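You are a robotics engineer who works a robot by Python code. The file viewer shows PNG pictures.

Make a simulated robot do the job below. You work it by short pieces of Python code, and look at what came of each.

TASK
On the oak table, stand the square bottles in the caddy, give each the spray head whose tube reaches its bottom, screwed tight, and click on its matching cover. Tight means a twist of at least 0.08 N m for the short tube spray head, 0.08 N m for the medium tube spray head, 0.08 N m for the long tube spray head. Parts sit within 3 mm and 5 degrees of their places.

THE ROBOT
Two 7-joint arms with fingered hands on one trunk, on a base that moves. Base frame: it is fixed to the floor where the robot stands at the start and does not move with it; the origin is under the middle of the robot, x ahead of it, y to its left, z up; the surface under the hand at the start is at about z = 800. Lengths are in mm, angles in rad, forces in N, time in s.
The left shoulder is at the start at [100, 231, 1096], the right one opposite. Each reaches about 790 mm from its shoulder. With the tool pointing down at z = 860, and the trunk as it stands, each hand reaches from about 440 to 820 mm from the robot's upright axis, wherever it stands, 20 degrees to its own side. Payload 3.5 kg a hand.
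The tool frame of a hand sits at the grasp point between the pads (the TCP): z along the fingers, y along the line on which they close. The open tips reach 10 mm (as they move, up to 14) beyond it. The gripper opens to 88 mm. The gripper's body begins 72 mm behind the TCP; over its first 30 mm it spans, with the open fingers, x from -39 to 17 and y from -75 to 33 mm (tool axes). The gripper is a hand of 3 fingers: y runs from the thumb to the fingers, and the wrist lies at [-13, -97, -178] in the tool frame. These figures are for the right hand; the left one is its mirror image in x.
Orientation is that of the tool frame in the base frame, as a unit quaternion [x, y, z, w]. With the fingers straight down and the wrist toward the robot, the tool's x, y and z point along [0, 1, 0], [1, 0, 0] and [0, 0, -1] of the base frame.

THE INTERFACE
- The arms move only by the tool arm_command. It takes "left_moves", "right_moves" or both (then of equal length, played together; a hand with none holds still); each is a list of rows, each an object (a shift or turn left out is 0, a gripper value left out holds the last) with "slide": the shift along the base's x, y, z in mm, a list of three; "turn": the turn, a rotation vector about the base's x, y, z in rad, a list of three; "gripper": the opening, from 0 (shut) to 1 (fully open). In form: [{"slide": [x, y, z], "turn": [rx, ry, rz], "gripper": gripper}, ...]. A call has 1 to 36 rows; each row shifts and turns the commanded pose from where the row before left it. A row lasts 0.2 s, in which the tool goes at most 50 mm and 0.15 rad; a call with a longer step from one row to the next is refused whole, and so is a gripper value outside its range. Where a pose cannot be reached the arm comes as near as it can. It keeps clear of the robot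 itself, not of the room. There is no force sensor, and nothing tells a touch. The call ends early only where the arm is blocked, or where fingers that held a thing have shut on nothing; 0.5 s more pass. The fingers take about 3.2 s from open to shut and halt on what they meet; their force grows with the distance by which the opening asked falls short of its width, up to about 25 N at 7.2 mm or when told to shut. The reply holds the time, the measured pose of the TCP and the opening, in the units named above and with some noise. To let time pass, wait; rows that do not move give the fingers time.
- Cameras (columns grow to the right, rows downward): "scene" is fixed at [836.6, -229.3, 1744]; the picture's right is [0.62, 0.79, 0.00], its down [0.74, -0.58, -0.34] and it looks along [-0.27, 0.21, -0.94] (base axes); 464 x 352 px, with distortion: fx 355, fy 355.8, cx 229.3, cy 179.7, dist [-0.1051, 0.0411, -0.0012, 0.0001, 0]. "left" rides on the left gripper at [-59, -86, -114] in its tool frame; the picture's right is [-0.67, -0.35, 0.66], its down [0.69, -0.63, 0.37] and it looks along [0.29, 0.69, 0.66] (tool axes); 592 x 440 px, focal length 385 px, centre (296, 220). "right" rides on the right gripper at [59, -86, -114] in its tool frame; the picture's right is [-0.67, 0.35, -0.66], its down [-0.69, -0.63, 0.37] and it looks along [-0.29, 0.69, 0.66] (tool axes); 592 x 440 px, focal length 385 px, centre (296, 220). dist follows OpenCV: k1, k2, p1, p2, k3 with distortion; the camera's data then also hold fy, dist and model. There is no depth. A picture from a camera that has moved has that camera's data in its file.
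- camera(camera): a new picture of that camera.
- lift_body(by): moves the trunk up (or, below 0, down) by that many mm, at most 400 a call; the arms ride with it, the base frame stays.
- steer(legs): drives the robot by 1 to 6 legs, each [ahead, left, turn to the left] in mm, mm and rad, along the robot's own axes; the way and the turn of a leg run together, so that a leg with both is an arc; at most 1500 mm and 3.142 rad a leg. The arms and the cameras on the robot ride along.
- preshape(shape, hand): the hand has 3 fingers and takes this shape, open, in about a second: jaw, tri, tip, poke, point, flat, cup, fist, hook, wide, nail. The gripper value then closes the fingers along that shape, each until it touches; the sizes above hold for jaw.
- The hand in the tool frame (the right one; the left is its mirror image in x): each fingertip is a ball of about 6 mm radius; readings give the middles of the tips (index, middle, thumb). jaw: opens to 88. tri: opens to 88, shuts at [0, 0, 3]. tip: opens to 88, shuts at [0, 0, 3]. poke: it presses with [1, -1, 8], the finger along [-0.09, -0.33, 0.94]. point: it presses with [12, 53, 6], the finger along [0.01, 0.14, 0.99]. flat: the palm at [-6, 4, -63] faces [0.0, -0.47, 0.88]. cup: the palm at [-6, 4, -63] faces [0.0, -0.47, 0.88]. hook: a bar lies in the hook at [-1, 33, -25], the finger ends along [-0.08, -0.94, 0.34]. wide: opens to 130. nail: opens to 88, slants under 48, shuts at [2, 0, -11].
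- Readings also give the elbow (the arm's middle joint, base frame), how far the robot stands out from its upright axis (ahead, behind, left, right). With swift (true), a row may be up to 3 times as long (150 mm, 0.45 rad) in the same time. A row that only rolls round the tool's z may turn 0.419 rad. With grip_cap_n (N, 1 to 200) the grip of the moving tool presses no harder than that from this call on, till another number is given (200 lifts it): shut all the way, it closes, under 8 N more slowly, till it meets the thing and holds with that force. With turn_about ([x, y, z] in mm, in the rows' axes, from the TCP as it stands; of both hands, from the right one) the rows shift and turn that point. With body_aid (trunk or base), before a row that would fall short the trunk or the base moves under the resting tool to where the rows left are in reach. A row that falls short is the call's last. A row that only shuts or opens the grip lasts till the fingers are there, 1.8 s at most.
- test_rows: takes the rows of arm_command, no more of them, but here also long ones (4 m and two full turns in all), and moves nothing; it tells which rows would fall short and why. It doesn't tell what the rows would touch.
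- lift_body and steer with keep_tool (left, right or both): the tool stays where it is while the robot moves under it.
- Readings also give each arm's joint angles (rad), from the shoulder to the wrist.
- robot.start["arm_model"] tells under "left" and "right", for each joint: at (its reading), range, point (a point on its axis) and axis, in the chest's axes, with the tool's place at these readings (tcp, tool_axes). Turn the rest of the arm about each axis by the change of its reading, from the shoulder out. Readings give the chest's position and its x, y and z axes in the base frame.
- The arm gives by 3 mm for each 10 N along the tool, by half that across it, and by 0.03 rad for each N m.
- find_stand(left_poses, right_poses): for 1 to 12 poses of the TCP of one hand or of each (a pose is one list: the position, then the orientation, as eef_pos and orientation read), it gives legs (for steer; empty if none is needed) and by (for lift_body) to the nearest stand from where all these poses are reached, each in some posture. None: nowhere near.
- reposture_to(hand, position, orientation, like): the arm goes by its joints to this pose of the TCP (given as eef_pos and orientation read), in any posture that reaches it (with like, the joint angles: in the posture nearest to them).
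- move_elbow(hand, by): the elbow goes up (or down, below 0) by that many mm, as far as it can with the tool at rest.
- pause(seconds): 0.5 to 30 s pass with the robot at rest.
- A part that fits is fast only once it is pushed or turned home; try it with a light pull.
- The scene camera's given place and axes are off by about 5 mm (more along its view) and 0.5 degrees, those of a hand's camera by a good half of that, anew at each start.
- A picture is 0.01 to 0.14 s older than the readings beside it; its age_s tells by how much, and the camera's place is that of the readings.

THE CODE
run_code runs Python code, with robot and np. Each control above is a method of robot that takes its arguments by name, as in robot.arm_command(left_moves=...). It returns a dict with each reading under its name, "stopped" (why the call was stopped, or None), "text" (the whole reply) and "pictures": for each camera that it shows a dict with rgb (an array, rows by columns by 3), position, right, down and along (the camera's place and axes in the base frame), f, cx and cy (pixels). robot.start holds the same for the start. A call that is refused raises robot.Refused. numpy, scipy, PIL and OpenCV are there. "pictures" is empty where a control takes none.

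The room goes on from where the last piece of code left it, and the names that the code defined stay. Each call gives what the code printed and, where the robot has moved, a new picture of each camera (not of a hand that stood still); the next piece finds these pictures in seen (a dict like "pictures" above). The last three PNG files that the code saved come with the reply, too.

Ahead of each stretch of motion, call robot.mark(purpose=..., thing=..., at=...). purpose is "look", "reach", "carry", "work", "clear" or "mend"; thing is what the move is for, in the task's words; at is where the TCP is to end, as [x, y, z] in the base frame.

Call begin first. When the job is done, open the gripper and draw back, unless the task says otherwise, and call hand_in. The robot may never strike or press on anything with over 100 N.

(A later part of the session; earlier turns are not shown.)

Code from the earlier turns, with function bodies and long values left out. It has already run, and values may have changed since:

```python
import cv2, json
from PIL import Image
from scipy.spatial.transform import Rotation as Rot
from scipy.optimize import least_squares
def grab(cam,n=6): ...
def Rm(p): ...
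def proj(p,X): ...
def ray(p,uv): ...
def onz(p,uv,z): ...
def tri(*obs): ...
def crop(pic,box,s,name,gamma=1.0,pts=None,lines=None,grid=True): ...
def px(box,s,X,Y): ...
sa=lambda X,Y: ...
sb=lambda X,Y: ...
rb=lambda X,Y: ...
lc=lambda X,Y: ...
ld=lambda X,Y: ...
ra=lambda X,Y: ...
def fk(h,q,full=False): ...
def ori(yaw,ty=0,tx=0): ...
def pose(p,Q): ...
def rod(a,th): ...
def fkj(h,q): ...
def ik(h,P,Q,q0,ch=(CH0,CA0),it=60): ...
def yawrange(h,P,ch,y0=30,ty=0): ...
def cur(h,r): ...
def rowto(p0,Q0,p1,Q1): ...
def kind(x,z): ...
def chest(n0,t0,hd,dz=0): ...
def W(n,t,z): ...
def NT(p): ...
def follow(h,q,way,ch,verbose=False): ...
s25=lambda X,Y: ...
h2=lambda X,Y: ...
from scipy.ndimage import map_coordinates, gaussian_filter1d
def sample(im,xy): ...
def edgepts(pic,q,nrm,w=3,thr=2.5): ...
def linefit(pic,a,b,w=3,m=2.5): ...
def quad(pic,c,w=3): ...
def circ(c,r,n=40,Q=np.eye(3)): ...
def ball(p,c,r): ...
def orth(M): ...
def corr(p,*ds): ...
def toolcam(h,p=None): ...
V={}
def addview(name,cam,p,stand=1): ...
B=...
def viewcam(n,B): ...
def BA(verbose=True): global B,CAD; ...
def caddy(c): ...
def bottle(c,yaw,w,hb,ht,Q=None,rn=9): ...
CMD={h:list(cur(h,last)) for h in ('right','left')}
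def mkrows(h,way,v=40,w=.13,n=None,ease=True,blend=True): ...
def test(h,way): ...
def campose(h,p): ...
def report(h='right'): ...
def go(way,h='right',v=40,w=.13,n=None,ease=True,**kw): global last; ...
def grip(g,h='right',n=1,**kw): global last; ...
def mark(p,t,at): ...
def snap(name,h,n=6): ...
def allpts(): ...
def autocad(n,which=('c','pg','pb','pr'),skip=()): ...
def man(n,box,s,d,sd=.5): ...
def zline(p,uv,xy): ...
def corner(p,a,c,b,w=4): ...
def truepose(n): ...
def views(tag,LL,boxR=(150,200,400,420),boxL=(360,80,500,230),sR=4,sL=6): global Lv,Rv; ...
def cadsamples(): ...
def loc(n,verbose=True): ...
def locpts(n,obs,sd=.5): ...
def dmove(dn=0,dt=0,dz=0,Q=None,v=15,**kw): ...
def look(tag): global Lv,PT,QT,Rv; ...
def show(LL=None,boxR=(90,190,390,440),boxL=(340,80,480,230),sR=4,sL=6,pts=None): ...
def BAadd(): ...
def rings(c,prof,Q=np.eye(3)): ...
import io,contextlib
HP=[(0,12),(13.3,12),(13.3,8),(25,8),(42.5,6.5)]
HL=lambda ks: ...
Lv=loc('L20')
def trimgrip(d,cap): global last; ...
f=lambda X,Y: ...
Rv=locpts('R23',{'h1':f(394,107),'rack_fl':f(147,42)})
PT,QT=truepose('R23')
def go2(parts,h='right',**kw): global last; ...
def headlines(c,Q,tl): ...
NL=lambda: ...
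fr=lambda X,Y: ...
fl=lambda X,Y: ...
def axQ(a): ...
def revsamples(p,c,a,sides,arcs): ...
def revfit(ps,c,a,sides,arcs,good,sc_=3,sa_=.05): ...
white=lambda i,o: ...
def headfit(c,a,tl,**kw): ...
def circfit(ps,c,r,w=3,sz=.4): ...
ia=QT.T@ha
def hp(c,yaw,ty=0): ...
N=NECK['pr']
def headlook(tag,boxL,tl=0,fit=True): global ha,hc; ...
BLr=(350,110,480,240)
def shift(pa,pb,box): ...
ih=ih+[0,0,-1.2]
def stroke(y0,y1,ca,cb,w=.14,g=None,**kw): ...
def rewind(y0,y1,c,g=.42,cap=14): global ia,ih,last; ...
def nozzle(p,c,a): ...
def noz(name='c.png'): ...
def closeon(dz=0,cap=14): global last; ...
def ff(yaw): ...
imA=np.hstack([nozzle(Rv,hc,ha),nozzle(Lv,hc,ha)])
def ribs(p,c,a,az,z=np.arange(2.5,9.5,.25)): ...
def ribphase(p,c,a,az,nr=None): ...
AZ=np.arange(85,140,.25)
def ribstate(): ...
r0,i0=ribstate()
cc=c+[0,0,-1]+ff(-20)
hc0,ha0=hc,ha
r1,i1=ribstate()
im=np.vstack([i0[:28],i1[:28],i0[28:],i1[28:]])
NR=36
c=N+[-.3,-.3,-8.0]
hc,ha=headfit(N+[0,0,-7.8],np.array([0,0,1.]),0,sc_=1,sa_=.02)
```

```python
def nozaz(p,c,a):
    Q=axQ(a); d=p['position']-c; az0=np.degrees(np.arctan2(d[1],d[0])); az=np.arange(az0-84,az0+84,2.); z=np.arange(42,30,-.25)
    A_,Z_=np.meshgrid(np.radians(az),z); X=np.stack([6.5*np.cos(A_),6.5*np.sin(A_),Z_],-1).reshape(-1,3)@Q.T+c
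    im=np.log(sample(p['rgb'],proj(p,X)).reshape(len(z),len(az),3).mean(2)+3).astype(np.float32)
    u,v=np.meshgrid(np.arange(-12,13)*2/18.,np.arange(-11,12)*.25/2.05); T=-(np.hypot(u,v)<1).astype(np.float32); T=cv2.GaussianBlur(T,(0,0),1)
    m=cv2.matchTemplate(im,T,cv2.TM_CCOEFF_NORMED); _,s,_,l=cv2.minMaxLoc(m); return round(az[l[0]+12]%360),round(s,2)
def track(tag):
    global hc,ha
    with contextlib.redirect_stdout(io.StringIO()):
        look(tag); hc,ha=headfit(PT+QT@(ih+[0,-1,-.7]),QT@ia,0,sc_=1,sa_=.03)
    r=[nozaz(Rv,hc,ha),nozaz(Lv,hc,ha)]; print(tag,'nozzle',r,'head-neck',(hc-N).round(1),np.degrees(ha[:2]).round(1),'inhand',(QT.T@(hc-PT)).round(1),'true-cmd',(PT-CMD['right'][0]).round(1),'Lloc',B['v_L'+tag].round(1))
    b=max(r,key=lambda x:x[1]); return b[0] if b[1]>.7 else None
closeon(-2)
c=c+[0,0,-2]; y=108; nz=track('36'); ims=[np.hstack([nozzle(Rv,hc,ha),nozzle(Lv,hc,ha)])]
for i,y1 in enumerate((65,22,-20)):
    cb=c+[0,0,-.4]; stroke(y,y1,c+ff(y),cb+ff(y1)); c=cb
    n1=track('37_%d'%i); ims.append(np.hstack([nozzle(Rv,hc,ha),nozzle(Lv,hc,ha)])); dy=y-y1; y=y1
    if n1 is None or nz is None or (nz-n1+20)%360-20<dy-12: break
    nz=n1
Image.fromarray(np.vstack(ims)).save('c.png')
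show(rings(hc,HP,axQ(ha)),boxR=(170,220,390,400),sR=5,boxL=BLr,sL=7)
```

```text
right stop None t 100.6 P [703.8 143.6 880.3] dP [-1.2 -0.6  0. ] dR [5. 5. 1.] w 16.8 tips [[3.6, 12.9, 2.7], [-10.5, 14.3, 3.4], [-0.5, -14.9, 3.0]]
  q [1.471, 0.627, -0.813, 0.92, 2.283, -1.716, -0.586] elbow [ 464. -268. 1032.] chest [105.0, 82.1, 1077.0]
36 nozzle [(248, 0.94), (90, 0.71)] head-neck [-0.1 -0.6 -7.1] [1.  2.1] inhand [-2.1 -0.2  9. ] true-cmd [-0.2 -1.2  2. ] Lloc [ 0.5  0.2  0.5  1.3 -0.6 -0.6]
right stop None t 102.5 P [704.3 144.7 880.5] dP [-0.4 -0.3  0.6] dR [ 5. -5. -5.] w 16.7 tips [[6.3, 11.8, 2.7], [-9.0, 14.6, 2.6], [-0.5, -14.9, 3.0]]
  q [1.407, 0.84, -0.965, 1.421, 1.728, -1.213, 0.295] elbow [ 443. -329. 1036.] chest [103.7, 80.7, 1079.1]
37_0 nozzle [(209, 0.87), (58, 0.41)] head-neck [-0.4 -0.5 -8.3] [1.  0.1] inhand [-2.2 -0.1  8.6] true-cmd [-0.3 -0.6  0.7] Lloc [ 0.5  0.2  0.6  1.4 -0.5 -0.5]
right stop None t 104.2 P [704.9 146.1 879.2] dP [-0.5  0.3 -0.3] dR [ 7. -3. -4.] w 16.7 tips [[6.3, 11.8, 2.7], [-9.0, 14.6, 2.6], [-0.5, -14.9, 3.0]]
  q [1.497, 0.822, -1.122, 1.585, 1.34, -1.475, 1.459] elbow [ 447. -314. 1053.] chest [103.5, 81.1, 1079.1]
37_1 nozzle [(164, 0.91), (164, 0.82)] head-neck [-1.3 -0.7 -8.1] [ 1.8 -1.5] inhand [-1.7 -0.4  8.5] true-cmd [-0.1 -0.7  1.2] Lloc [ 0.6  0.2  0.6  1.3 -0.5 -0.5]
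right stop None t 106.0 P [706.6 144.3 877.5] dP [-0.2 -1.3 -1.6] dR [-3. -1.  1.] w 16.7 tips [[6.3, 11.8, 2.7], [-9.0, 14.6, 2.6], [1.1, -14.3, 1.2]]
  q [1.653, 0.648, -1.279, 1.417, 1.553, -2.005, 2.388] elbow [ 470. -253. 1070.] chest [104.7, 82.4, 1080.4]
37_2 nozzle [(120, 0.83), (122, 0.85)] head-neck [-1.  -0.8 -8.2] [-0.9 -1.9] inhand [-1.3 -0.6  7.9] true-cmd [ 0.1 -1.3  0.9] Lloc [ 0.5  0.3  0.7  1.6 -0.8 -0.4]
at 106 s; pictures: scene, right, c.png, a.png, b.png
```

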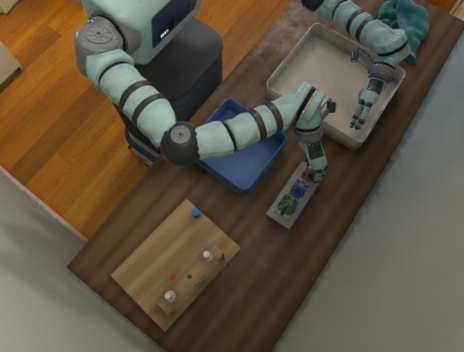

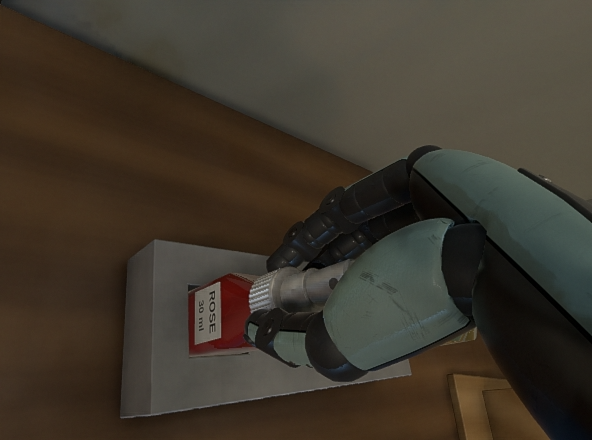

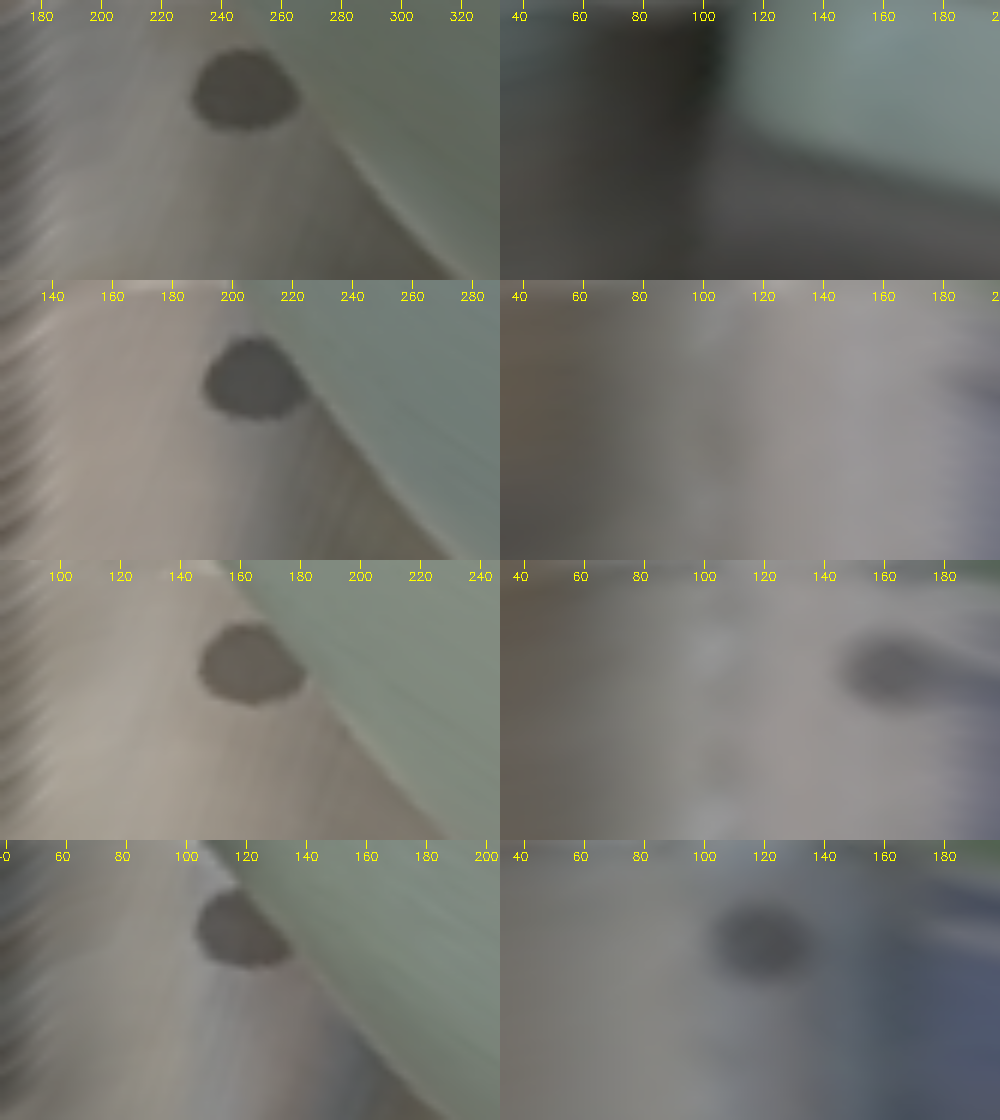

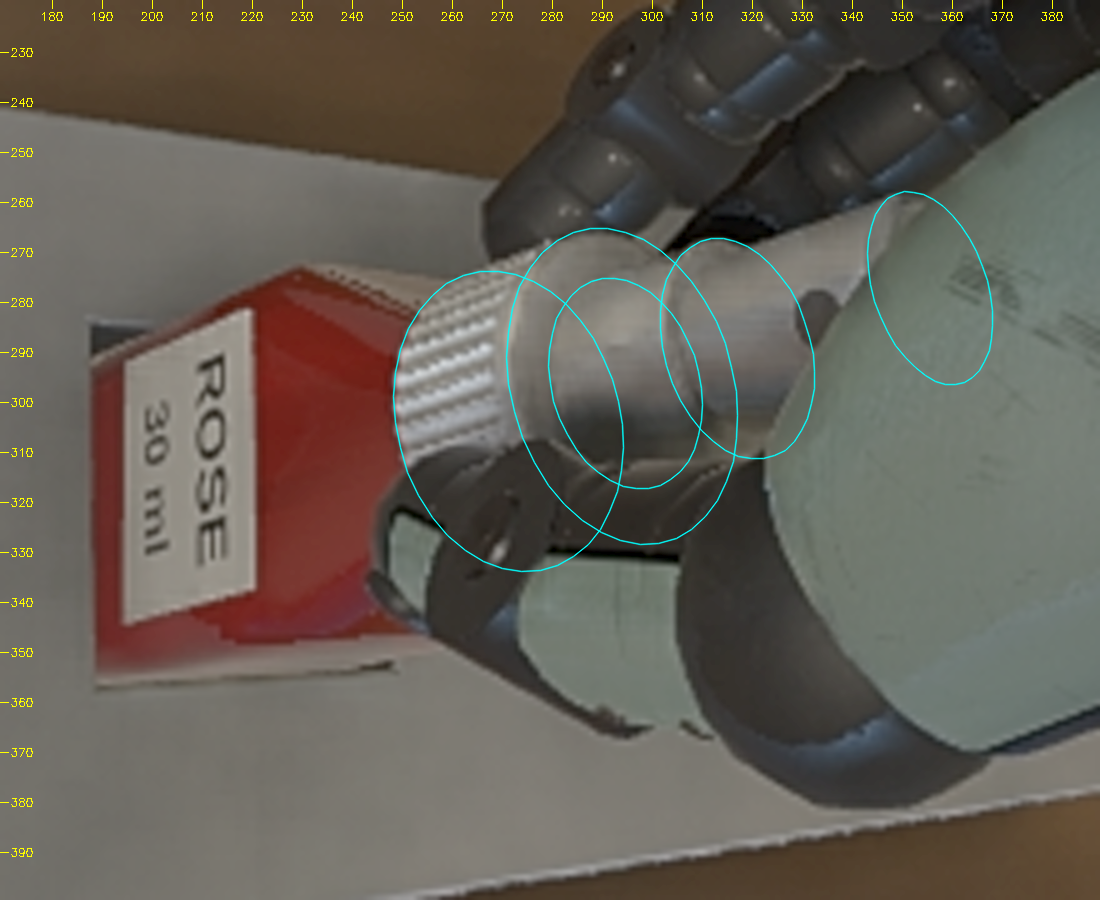

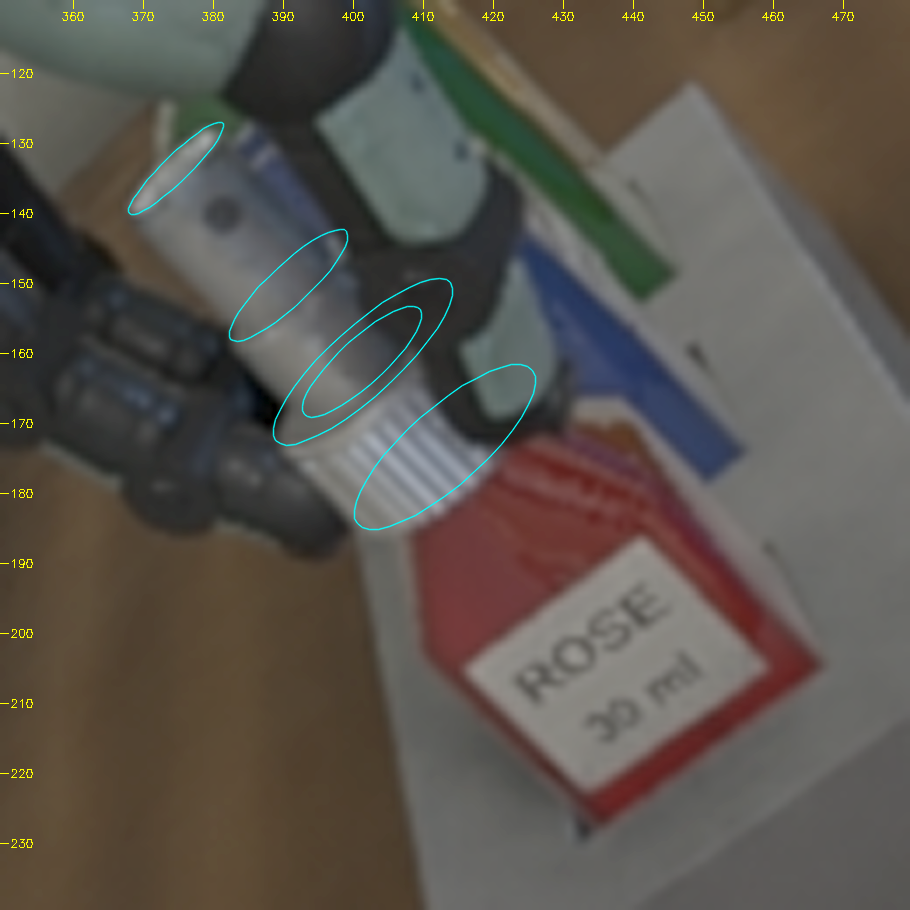

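```python
def ribcheck(tag,y,cc):
    """turn 4 degrees more; returns how far the ribs followed"""
    global hc,ha
    az=np.arange(y+100,y+141,.25)
    a=ribphase(Rv,hc,ha,az,36); i0=ribs(Rv,hc,ha,az)
    stroke(y,y-4,cc,cc)
    track(tag); b=ribphase(Rv,hc,ha,az,36); i1=ribs(Rv,hc,ha,az)
    d=(a[1]-b[1]+3)%10-3; print('ribs followed',round(d,1),a,b)
    return d,cv2.cvtColor(cv2.resize(np.clip(np.vstack([i0,i1])*1.4,0,255).astype(np.uint8),(1000,200)),cv2.COLOR_GRAY2RGB)
def nozim(): return np.hstack([nozzle(Rv,hc,ha),nozzle(Lv,hc,ha)])
c=N+[-.1,0,-10.0]
rewind(-20,108,c); track('38')
closeon(); c=c+[0,0,-1.2]; cb=c+[0,0,-1]
stroke(108,-20,c+ff(108),cb+ff(-20)); track('39')
d,im=ribcheck('40',-20,cb+ff(-20))
Image.fromarray(np.vstack([im,nozim()])).save('c.png')
show(rings(hc,HP,axQ(ha)),boxR=(170,220,390,400),sR=5,boxL=BLr,sL=7)
```

```text
right stop None t 107.5 P [705.3 144.  878.7] dP [-1.5 -1.6 -1.9] dR [-4. -4.  4.] w 36.2 tips [[4.9, 24.4, 2.5], [-10.0, 24.3, 3.1], [0.4, -24.9, 2.2]]
  q [1.653, 0.649, -1.281, 1.422, 1.555, -2.009, 2.389] elbow [ 471. -254. 1074.] chest [105.0, 82.1, 1080.4]
right stop None t 111.5 P [706.  143.9 880.5] dP [ 0.8 -0.6  0.2] dR [ 5.  5. -1.] w 36.7 tips [[4.9, 24.4, 2.5], [-10.0, 24.3, 3.1], [0.1, -24.6, 3.2]]
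  q [1.477, 0.625, -0.824, 0.906, 2.29, -1.709, -0.597] elbow [ 465. -264. 1031.] chest [104.5, 82.1, 1078.1]
38 nozzle [(296, 0.51), (112, 0.41)] head-neck [-0.1 -0.7 -9.7] [0.3 0.4] inhand [-0.6 -1.2 10. ] true-cmd [ 0.7 -0.3  0.3] Lloc [ 0.6  0.2  0.5  1.5 -0.5 -0.5]
right stop None t 113.2 P [706.  143.7 880.3] dP [ 0.8 -0.8  0. ] dR [ 5.  5. -1.] w 16.9 tips [[5.1, 14.6, 2.7], [-8.5, 13.1, 2.5], [0.1, -15.1, 2.1]]
  q [1.477, 0.625, -0.826, 0.908, 2.288, -1.707, -0.595] elbow [ 465. -264. 1031.] chest [104.5, 81.9, 1078.1]
right stop None t 117.2 P [708.3 145.  877.5] dP [ 1.3 -0.9 -0.6] dR [ 2. -5. -1.] w 7.0 tips [[3.8, 7.9, 2.3], [-9.4, 7.1, 2.6], [3.2, 0.7, -0.7]]
  q [1.672, 0.654, -1.312, 1.417, 1.559, -1.972, 2.388] elbow [ 474. -255. 1078.] chest [104.9, 82.4, 1078.3]
39 nozzle [(97, 0.42), (136, 0.43)] head-neck [  0.6   0.2 -11.1] [2.7 1.8] inhand [-2.7 -0.9  8.1] true-cmd [ 2.2  0.6 -0.7] Lloc [-0.3  2.2  0.6  2.4 -0.1 -1.7]
right stop None t 117.9 P [708.6 145.1 877.7] dP [ 1.5 -0.8 -0.4] dR [-4. -4. -1.] w 5.2 tips [[5.0, 8.1, 3.0], [-9.1, 6.0, 3.3], [3.2, 0.3, -0.7]]
  q [1.688, 0.63, -1.328, 1.381, 1.604, -2.021, 2.464] elbow [ 475. -245. 1081.] chest [104.9, 82.4, 1078.2]
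40 nozzle [(79, 0.36), (118, 0.52)] head-neck [  2.2   1.1 -10.8] [-0.3  0.4] inhand [-2.4 -0.7  8.6] true-cmd [ 3.6  1.1 -0. ] Lloc [-0.5  2.2  0.5  2.6  0.7 -1.7]
ribs followed 5.8 (36, np.float64(6.29), np.float64(0.26)) (36, np.float64(0.48), np.float64(0.22))
at 118 s; pictures: scene, right, c.png, a.png, b.png
```

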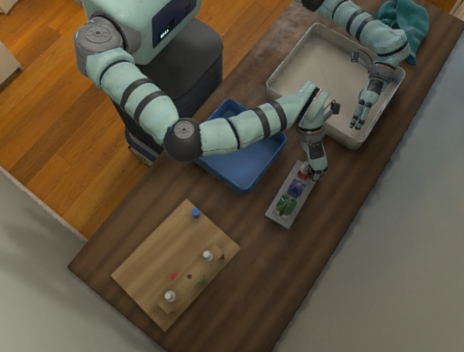

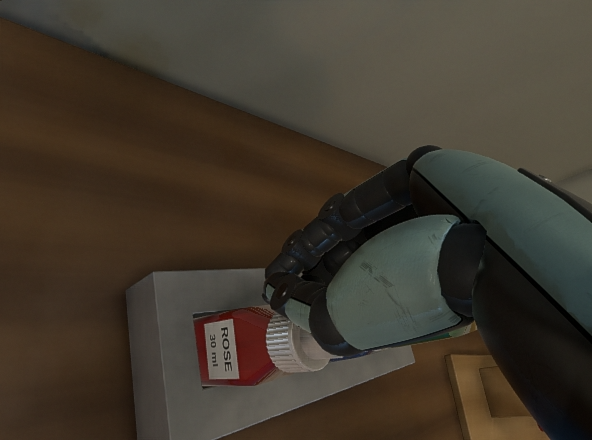

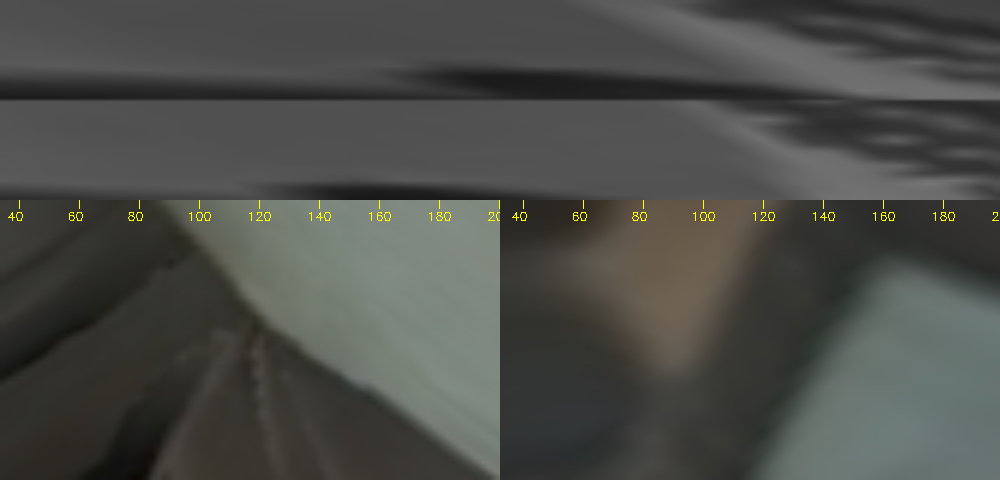

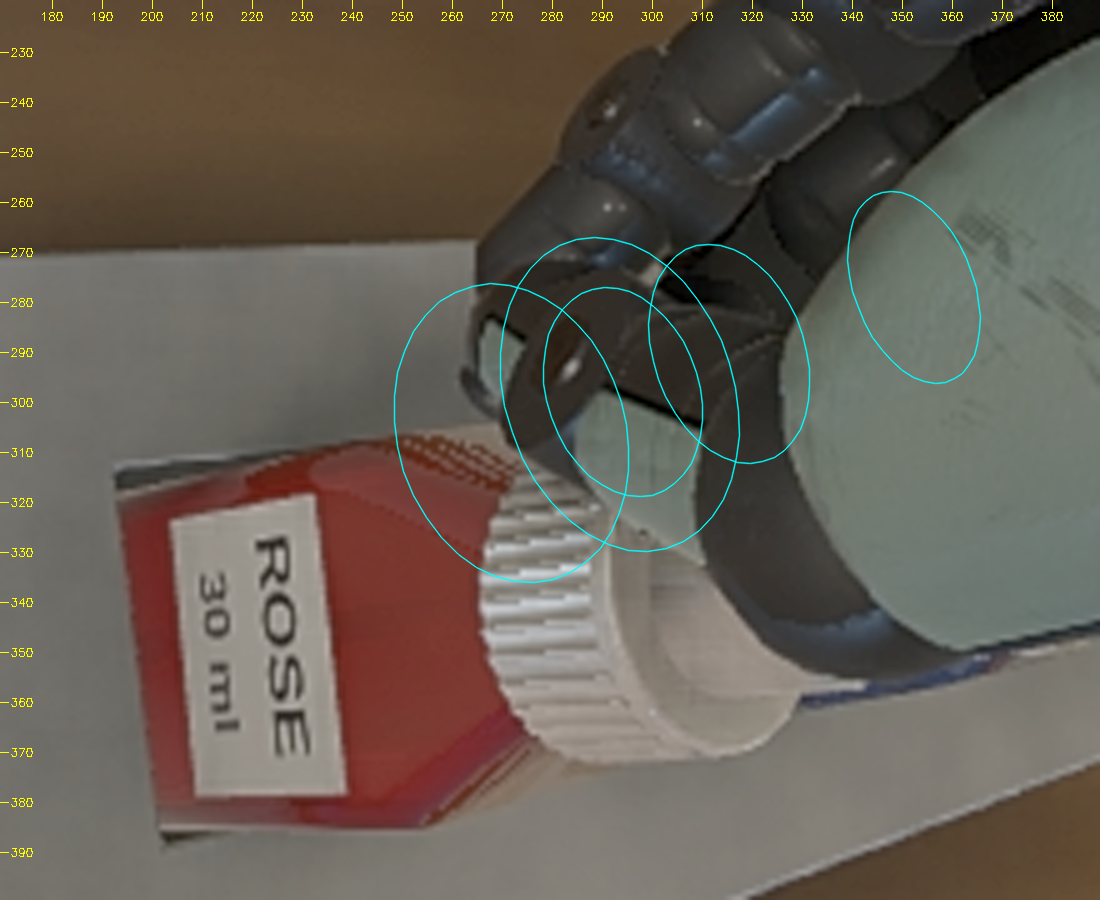

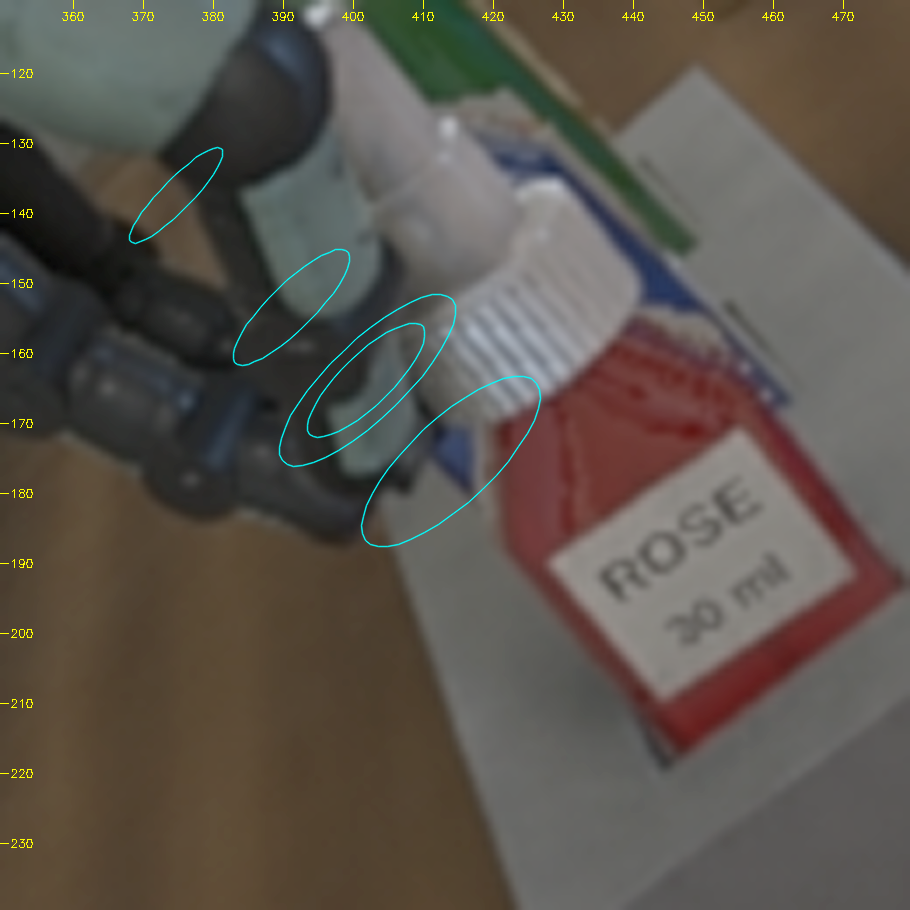

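```python
LREF=viewcam('L38',B); CAD0=dict(CAD); cad0=B['cad'].copy()
def asL(p): q=dict(LREF); q['rgb']=p['rgb']; return q
Lv=asL(V['L40']['p']); print('left cam drift',shift(LREF,Lv,(440,60,500,110)),shift(LREF,Lv,(490,25,560,100)))
s_=corr(grab('scene',8),B['scene']); B['v_R40']=np.zeros(6); Rv=viewcam('R40',B)
def cadfit(ps,x0,ws=(6,4,2.5,2)):
    global CAD
    X,D,Nn=cadsamples(); c0=np.r_[B['cad'][:2],0]; x=np.array(x0,float)
    tf=lambda x,X:(X-c0)@rod([0,0,1],np.radians(x[2])).T+c0+[x[0],x[1],0]
    for w in ws:
        DD=[]
        for p in ps:
            q=proj(p,tf(x,X)); t=proj(p,tf(x,X+D))-q; t/=np.linalg.norm(t,axis=1)[:,None]; nr=np.c_[-t[:,1],t[:,0]]
            nr*=np.sign(((proj(p,tf(x,X+Nn))-q)*nr).sum(1))[:,None]
            e,ok,_=edgepts(p,q,nr,w); a=sample(p['rgb'],e+nr*2.5); b=sample(p['rgb'],e-nr*2.5)
            ok&=((a.max(1)-a.min(1))<.22*a.max(1))&(a.sum(1)>b.sum(1)*1.12); DD.append((p,X[ok],e[ok],nr[ok]))
        raw=lambda x:np.concatenate([((proj(p,tf(x,X_))-e)*nr).sum(1) for p,X_,e,nr in DD if len(X_)])
        x=least_squares(raw,x,loss='cauchy',f_scale=w/6).x
    print('cadfit',x.round(2),[len(d[1]) for d in DD],np.median(np.abs(raw(x))).round(2))
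    B['cad'][:3]+=x; CAD=caddy(B['cad']); print('caddy moved in all',(B['cad']-cad0)[:3].round(1)); return x
cadfit([Lv,s_],[-6,-2,4])
print(tri((Rv,px((170,220),5,625,605)),(Lv,px(BLr,7,558,335))))
crop(Rv,(100,200,450,440),3,'a.png',.7,pts=allpts()); crop(Lv,(340,80,560,300),4,'b.png',.7,pts=allpts()); crop(s_,(250,120,350,240),8,'c.png',.7,pts=allpts())
PT,QT=truepose('R40'); hc=tri((Rv,px((170,220),5,625,605)),(Lv,px(BLr,7,558,335)))[0]; print(QT.T@(hc-PT))
```

```text
left cam drift (array([ 0.07, -0.23]), 0.996) (array([ 0.34, -0.34]), 0.983)
cadfit [-5.71 -4.41  3.16] [207, 270] 0.13
caddy moved in all [-5.7 -4.4  3.2]
(array([694.425, 131.792, 870.389]), [array([0.83, 2.22]), array([-0.86,  0.95])])
[-18.481  -7.395   7.681]
at 118 s; pictures: a.png, b.png, c.png
```

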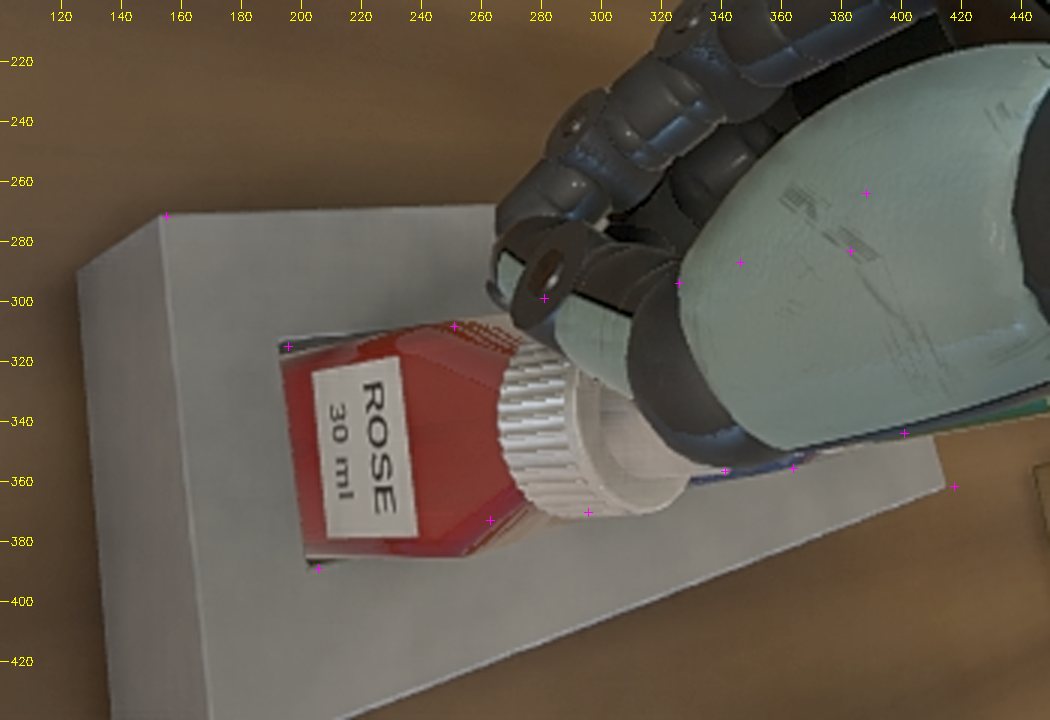

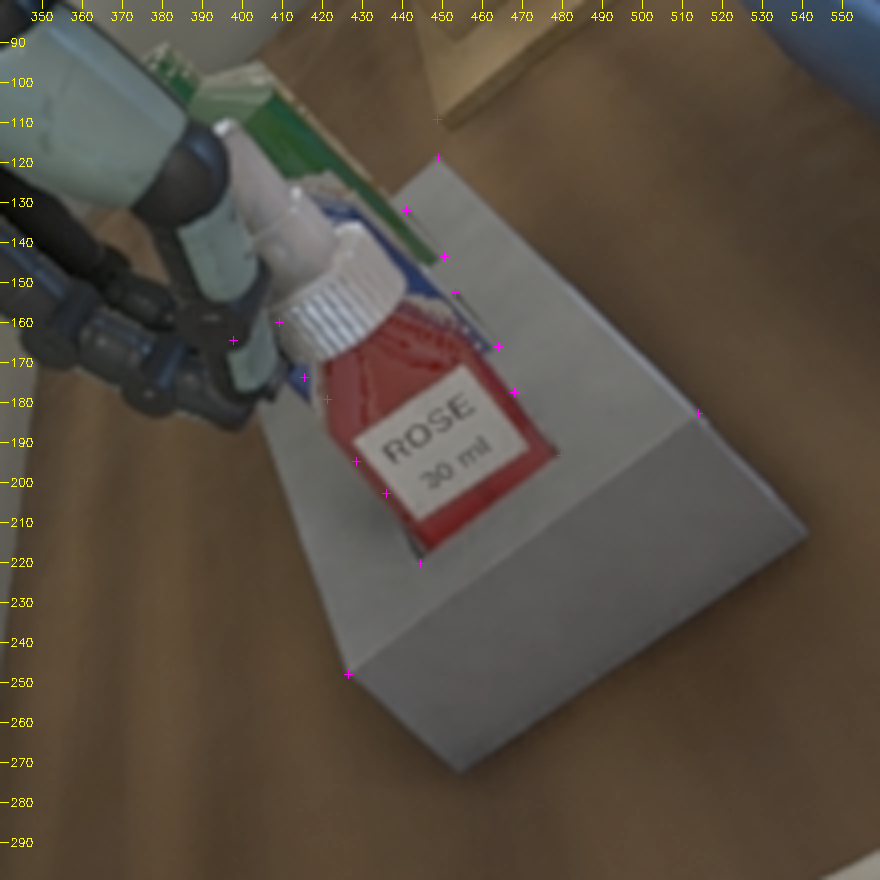

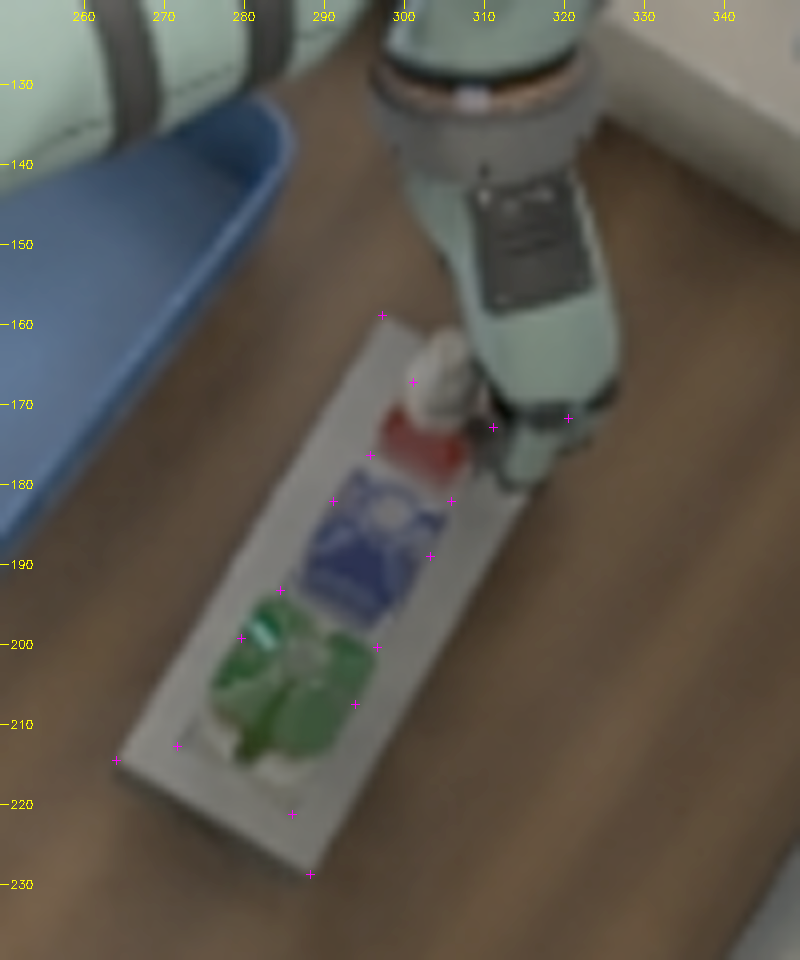

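```python
P,Q=CMD['right']
mark('mend','short tube spray head',P+Q@[10,-3,-1.5])
go([(P+Q@[10,-3,-1.5],Q)],v=5)
grip(.5)
def look(tag,cad=True):
    global Rv,Lv,PT,QT,Sv
    snap('R'+tag,'right'); snap('L'+tag,'left'); Lv=asL(V['L'+tag]['p'])
    d=shift(LREF,Lv,(500,300,575,345))[0]; d2=shift(LREF,Lv,(490,25,560,100))
    if d2[1]>.9: Lv['cx']=Lv['cx']+d2[0][0]; Lv['cy']=Lv['cy']+d2[0][1]
    print('left drift',d2)
    B['v_L'+tag]=np.zeros(6); V['L'+tag]['fix']=Lv
    Sv=corr(grab('scene',6),B['scene'])
    if cad: cadfit([Lv,Sv],[0,0,0],(4,2.5,2))
    Rv=loc('R'+tag); PT,QT=truepose('R'+tag)
    print('true',PT,'true-cmd',PT-CMD['right'][0],(Rot.from_matrix(QT@CMD['right'][1].T).as_rotvec()*1000).round(0))
look('41'); N=np.r_[CAD['pr'][:2],880.3]
hc,ha=headfit(N+[0,0,-10.5],np.array([0,0,1.]),0,sc_=2,sa_=.04); print(hc-N,QT.T@(hc-PT)); noz()
BLr=(360,100,490,240)
show(rings(hc,HP,axQ(ha)),boxR=(170,220,420,420),sR=4,boxL=BLr,sL=7,pts=allpts())
```

```text
right stop None t 119.2 P [706.7 155.9 878. ] dP [-1.7 -0.3 -1.6] dR [-3.  2.  0.] w 4.7 tips [[5.5, 7.1, 2.4], [-9.0, 5.1, 3.1], [0.4, -2.7, 0.2]]
  q [1.695, 0.593, -1.326, 1.335, 1.604, -2.016, 2.45] elbow [ 479. -233. 1079.] chest [104.3, 82.2, 1078.3]
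right stop None t 120.3 P [706.5 156.  877.9] dP [-1.9 -0.2 -1.7] dR [-3.  2.  0.] w 43.9 tips [[5.7, 27.9, 4.1], [-8.0, 28.1, 2.6], [0.2, -29.6, 2.1]]
  q [1.695, 0.593, -1.326, 1.335, 1.604, -2.016, 2.45] elbow [ 479. -233. 1079.] chest [104.2, 82.3, 1078.3]
left drift (array([0.1, 0.2]), 0.985)
cadfit [-0.    0.08 -0.13] [217, 278] 0.14
caddy moved in all [-5.7 -4.3  3. ]
loc R41 129 med 0.14 [ 0.8 -0.5  0.6  0.2 -1.1 -0.6]
true [707.748 155.867 879.137] true-cmd [-0.67  -0.38  -0.421] [-3.  2. -0.]
revfit [25, 18] med 0.55 c [700.47 140.39 871.12] tilt deg [-2.55 -0.67]
[ 2.111  2.125 -9.176] [-17.043  -0.342   8.139]
at 120 s; pictures: scene, right, c.png, a.png, b.png
```

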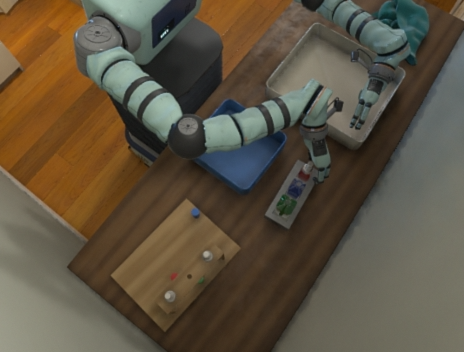

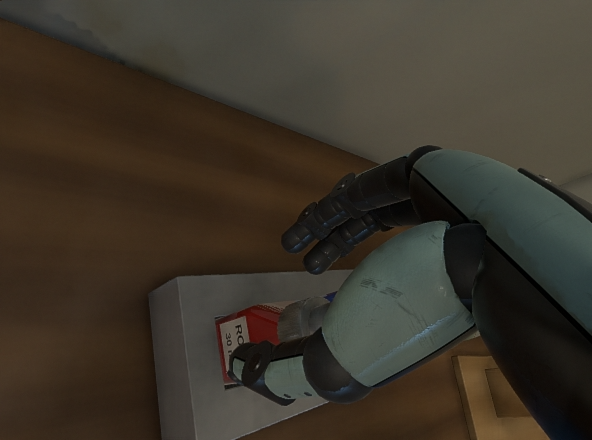

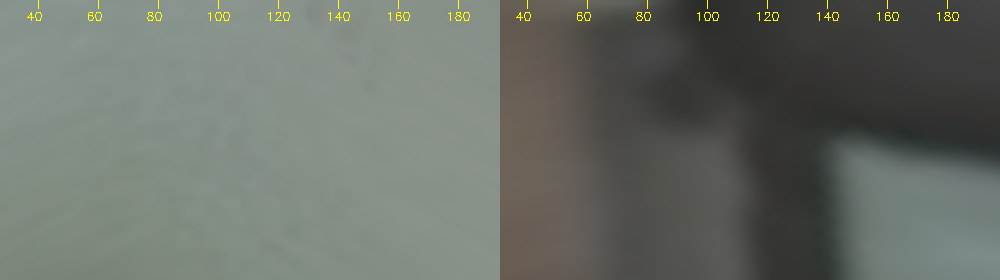

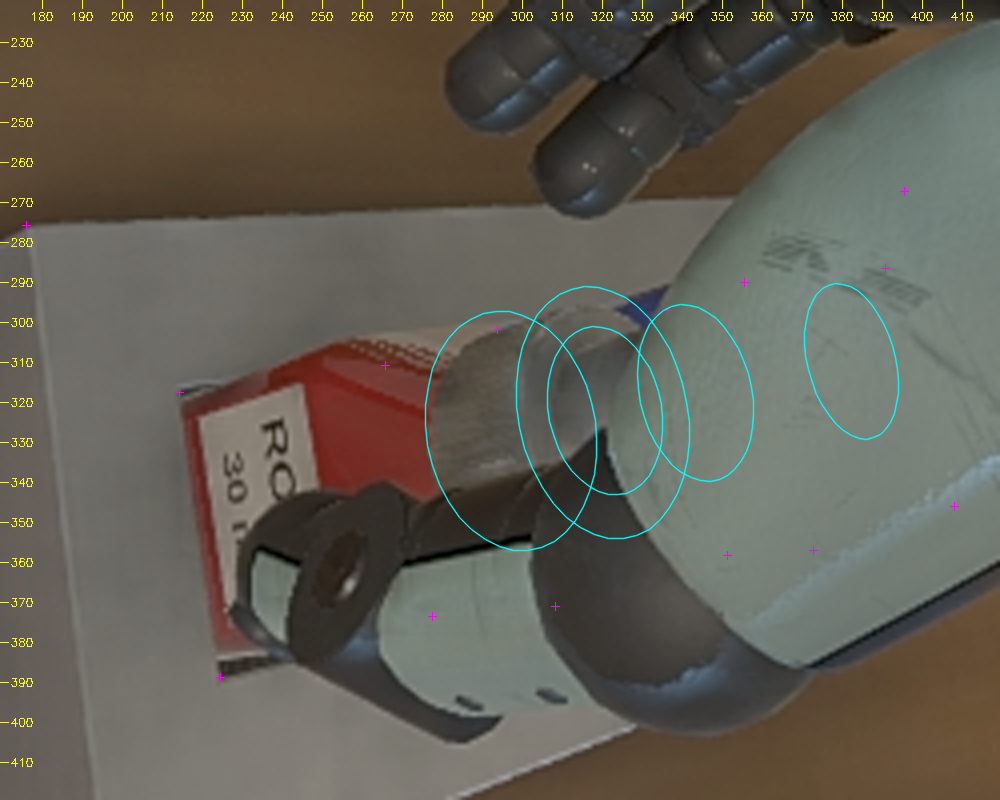

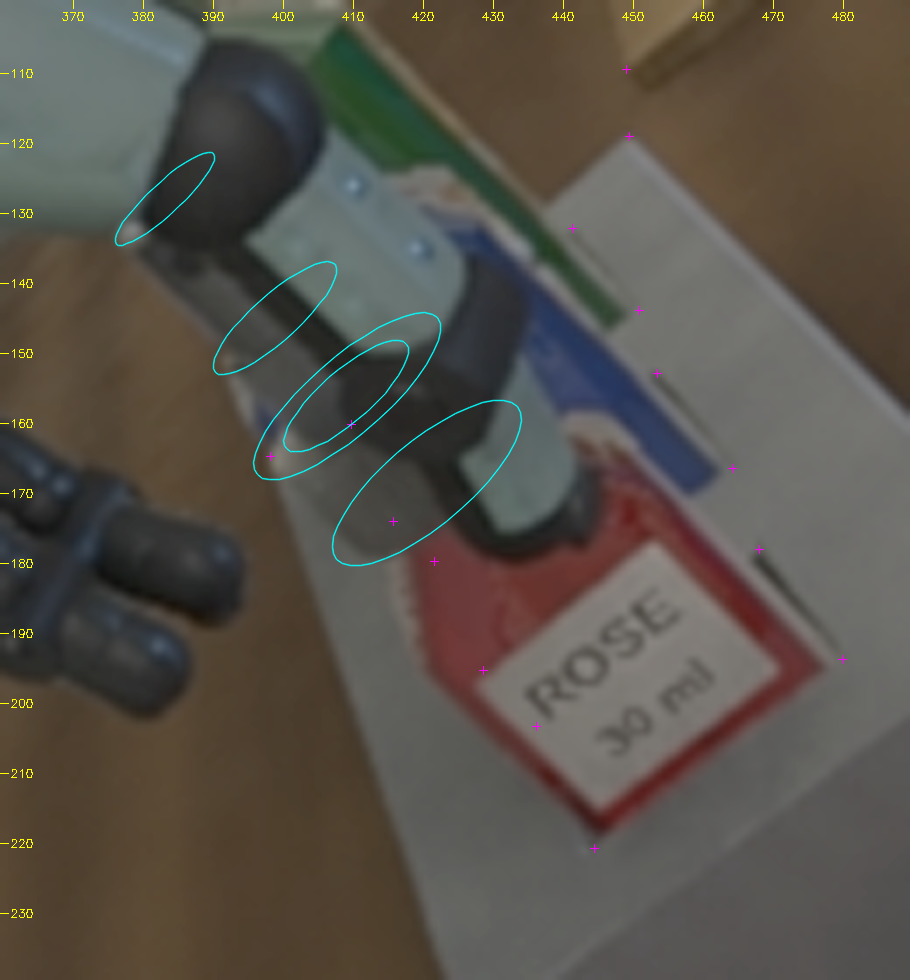

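```python
ih=np.array([-1.6,-.2,10.]); ia=np.array([0,0,-1.])
c=N+[1.2,1.2,-10.0]
w_=[hp(c+[.5,.5,0],-20)]+[hp(c+[.5,.5,0],y) for y in (0,20,40)]
print(test('right',w_)); mark('mend','short tube spray head',w_[-1][0])
go(w_,v=10,w=.14)
look('42'); hc,ha=headfit(c,np.array([0,0,1.]),0,sc_=2,sa_=.04); print(hc-N,QT.T@(hc-PT)); noz()
show(rings(hc,HP,axQ(ha)),boxR=(170,220,390,400),sR=5,boxL=BLr,sL=7,pts=allpts())
```

```text
every row is in reach
right stop None t 122.7 P [698.6 140.8 878.6] dP [-0.6 -0.5 -1.7] dR [ 4. -5.  2.] w 44.4 tips [[5.7, 27.9, 4.1], [-8.0, 28.1, 2.6], [0.2, -29.6, 2.1]]
  q [1.461, 0.888, -1.094, 1.6, 1.422, -1.267, 1.016] elbow [ 441. -334. 1049.] chest [104.2, 81.7, 1078.3]
left drift (array([ 0.34, -0.06]), 0.965)
cadfit [0.13 0.34 0.03] [209, 261] 0.17
caddy moved in all [-5.6 -4.   3.1]
loc R42 89 med 0.15 [ 0.7 -0.  -0.8  0.3 -0.3  0.2]
true [698.384 140.056 879.821] true-cmd [-0.799 -1.258 -0.479] [ 2. -8. -1.]
revfit [81, 87] med 0.46 c [698.16 139.01 870.38] tilt deg [ 2.24 -0.16]
[-0.196  0.75  -9.916] [-0.605 -0.878  9.437]
at 123 s; pictures: scene, right, c.png, a.png, b.png
```

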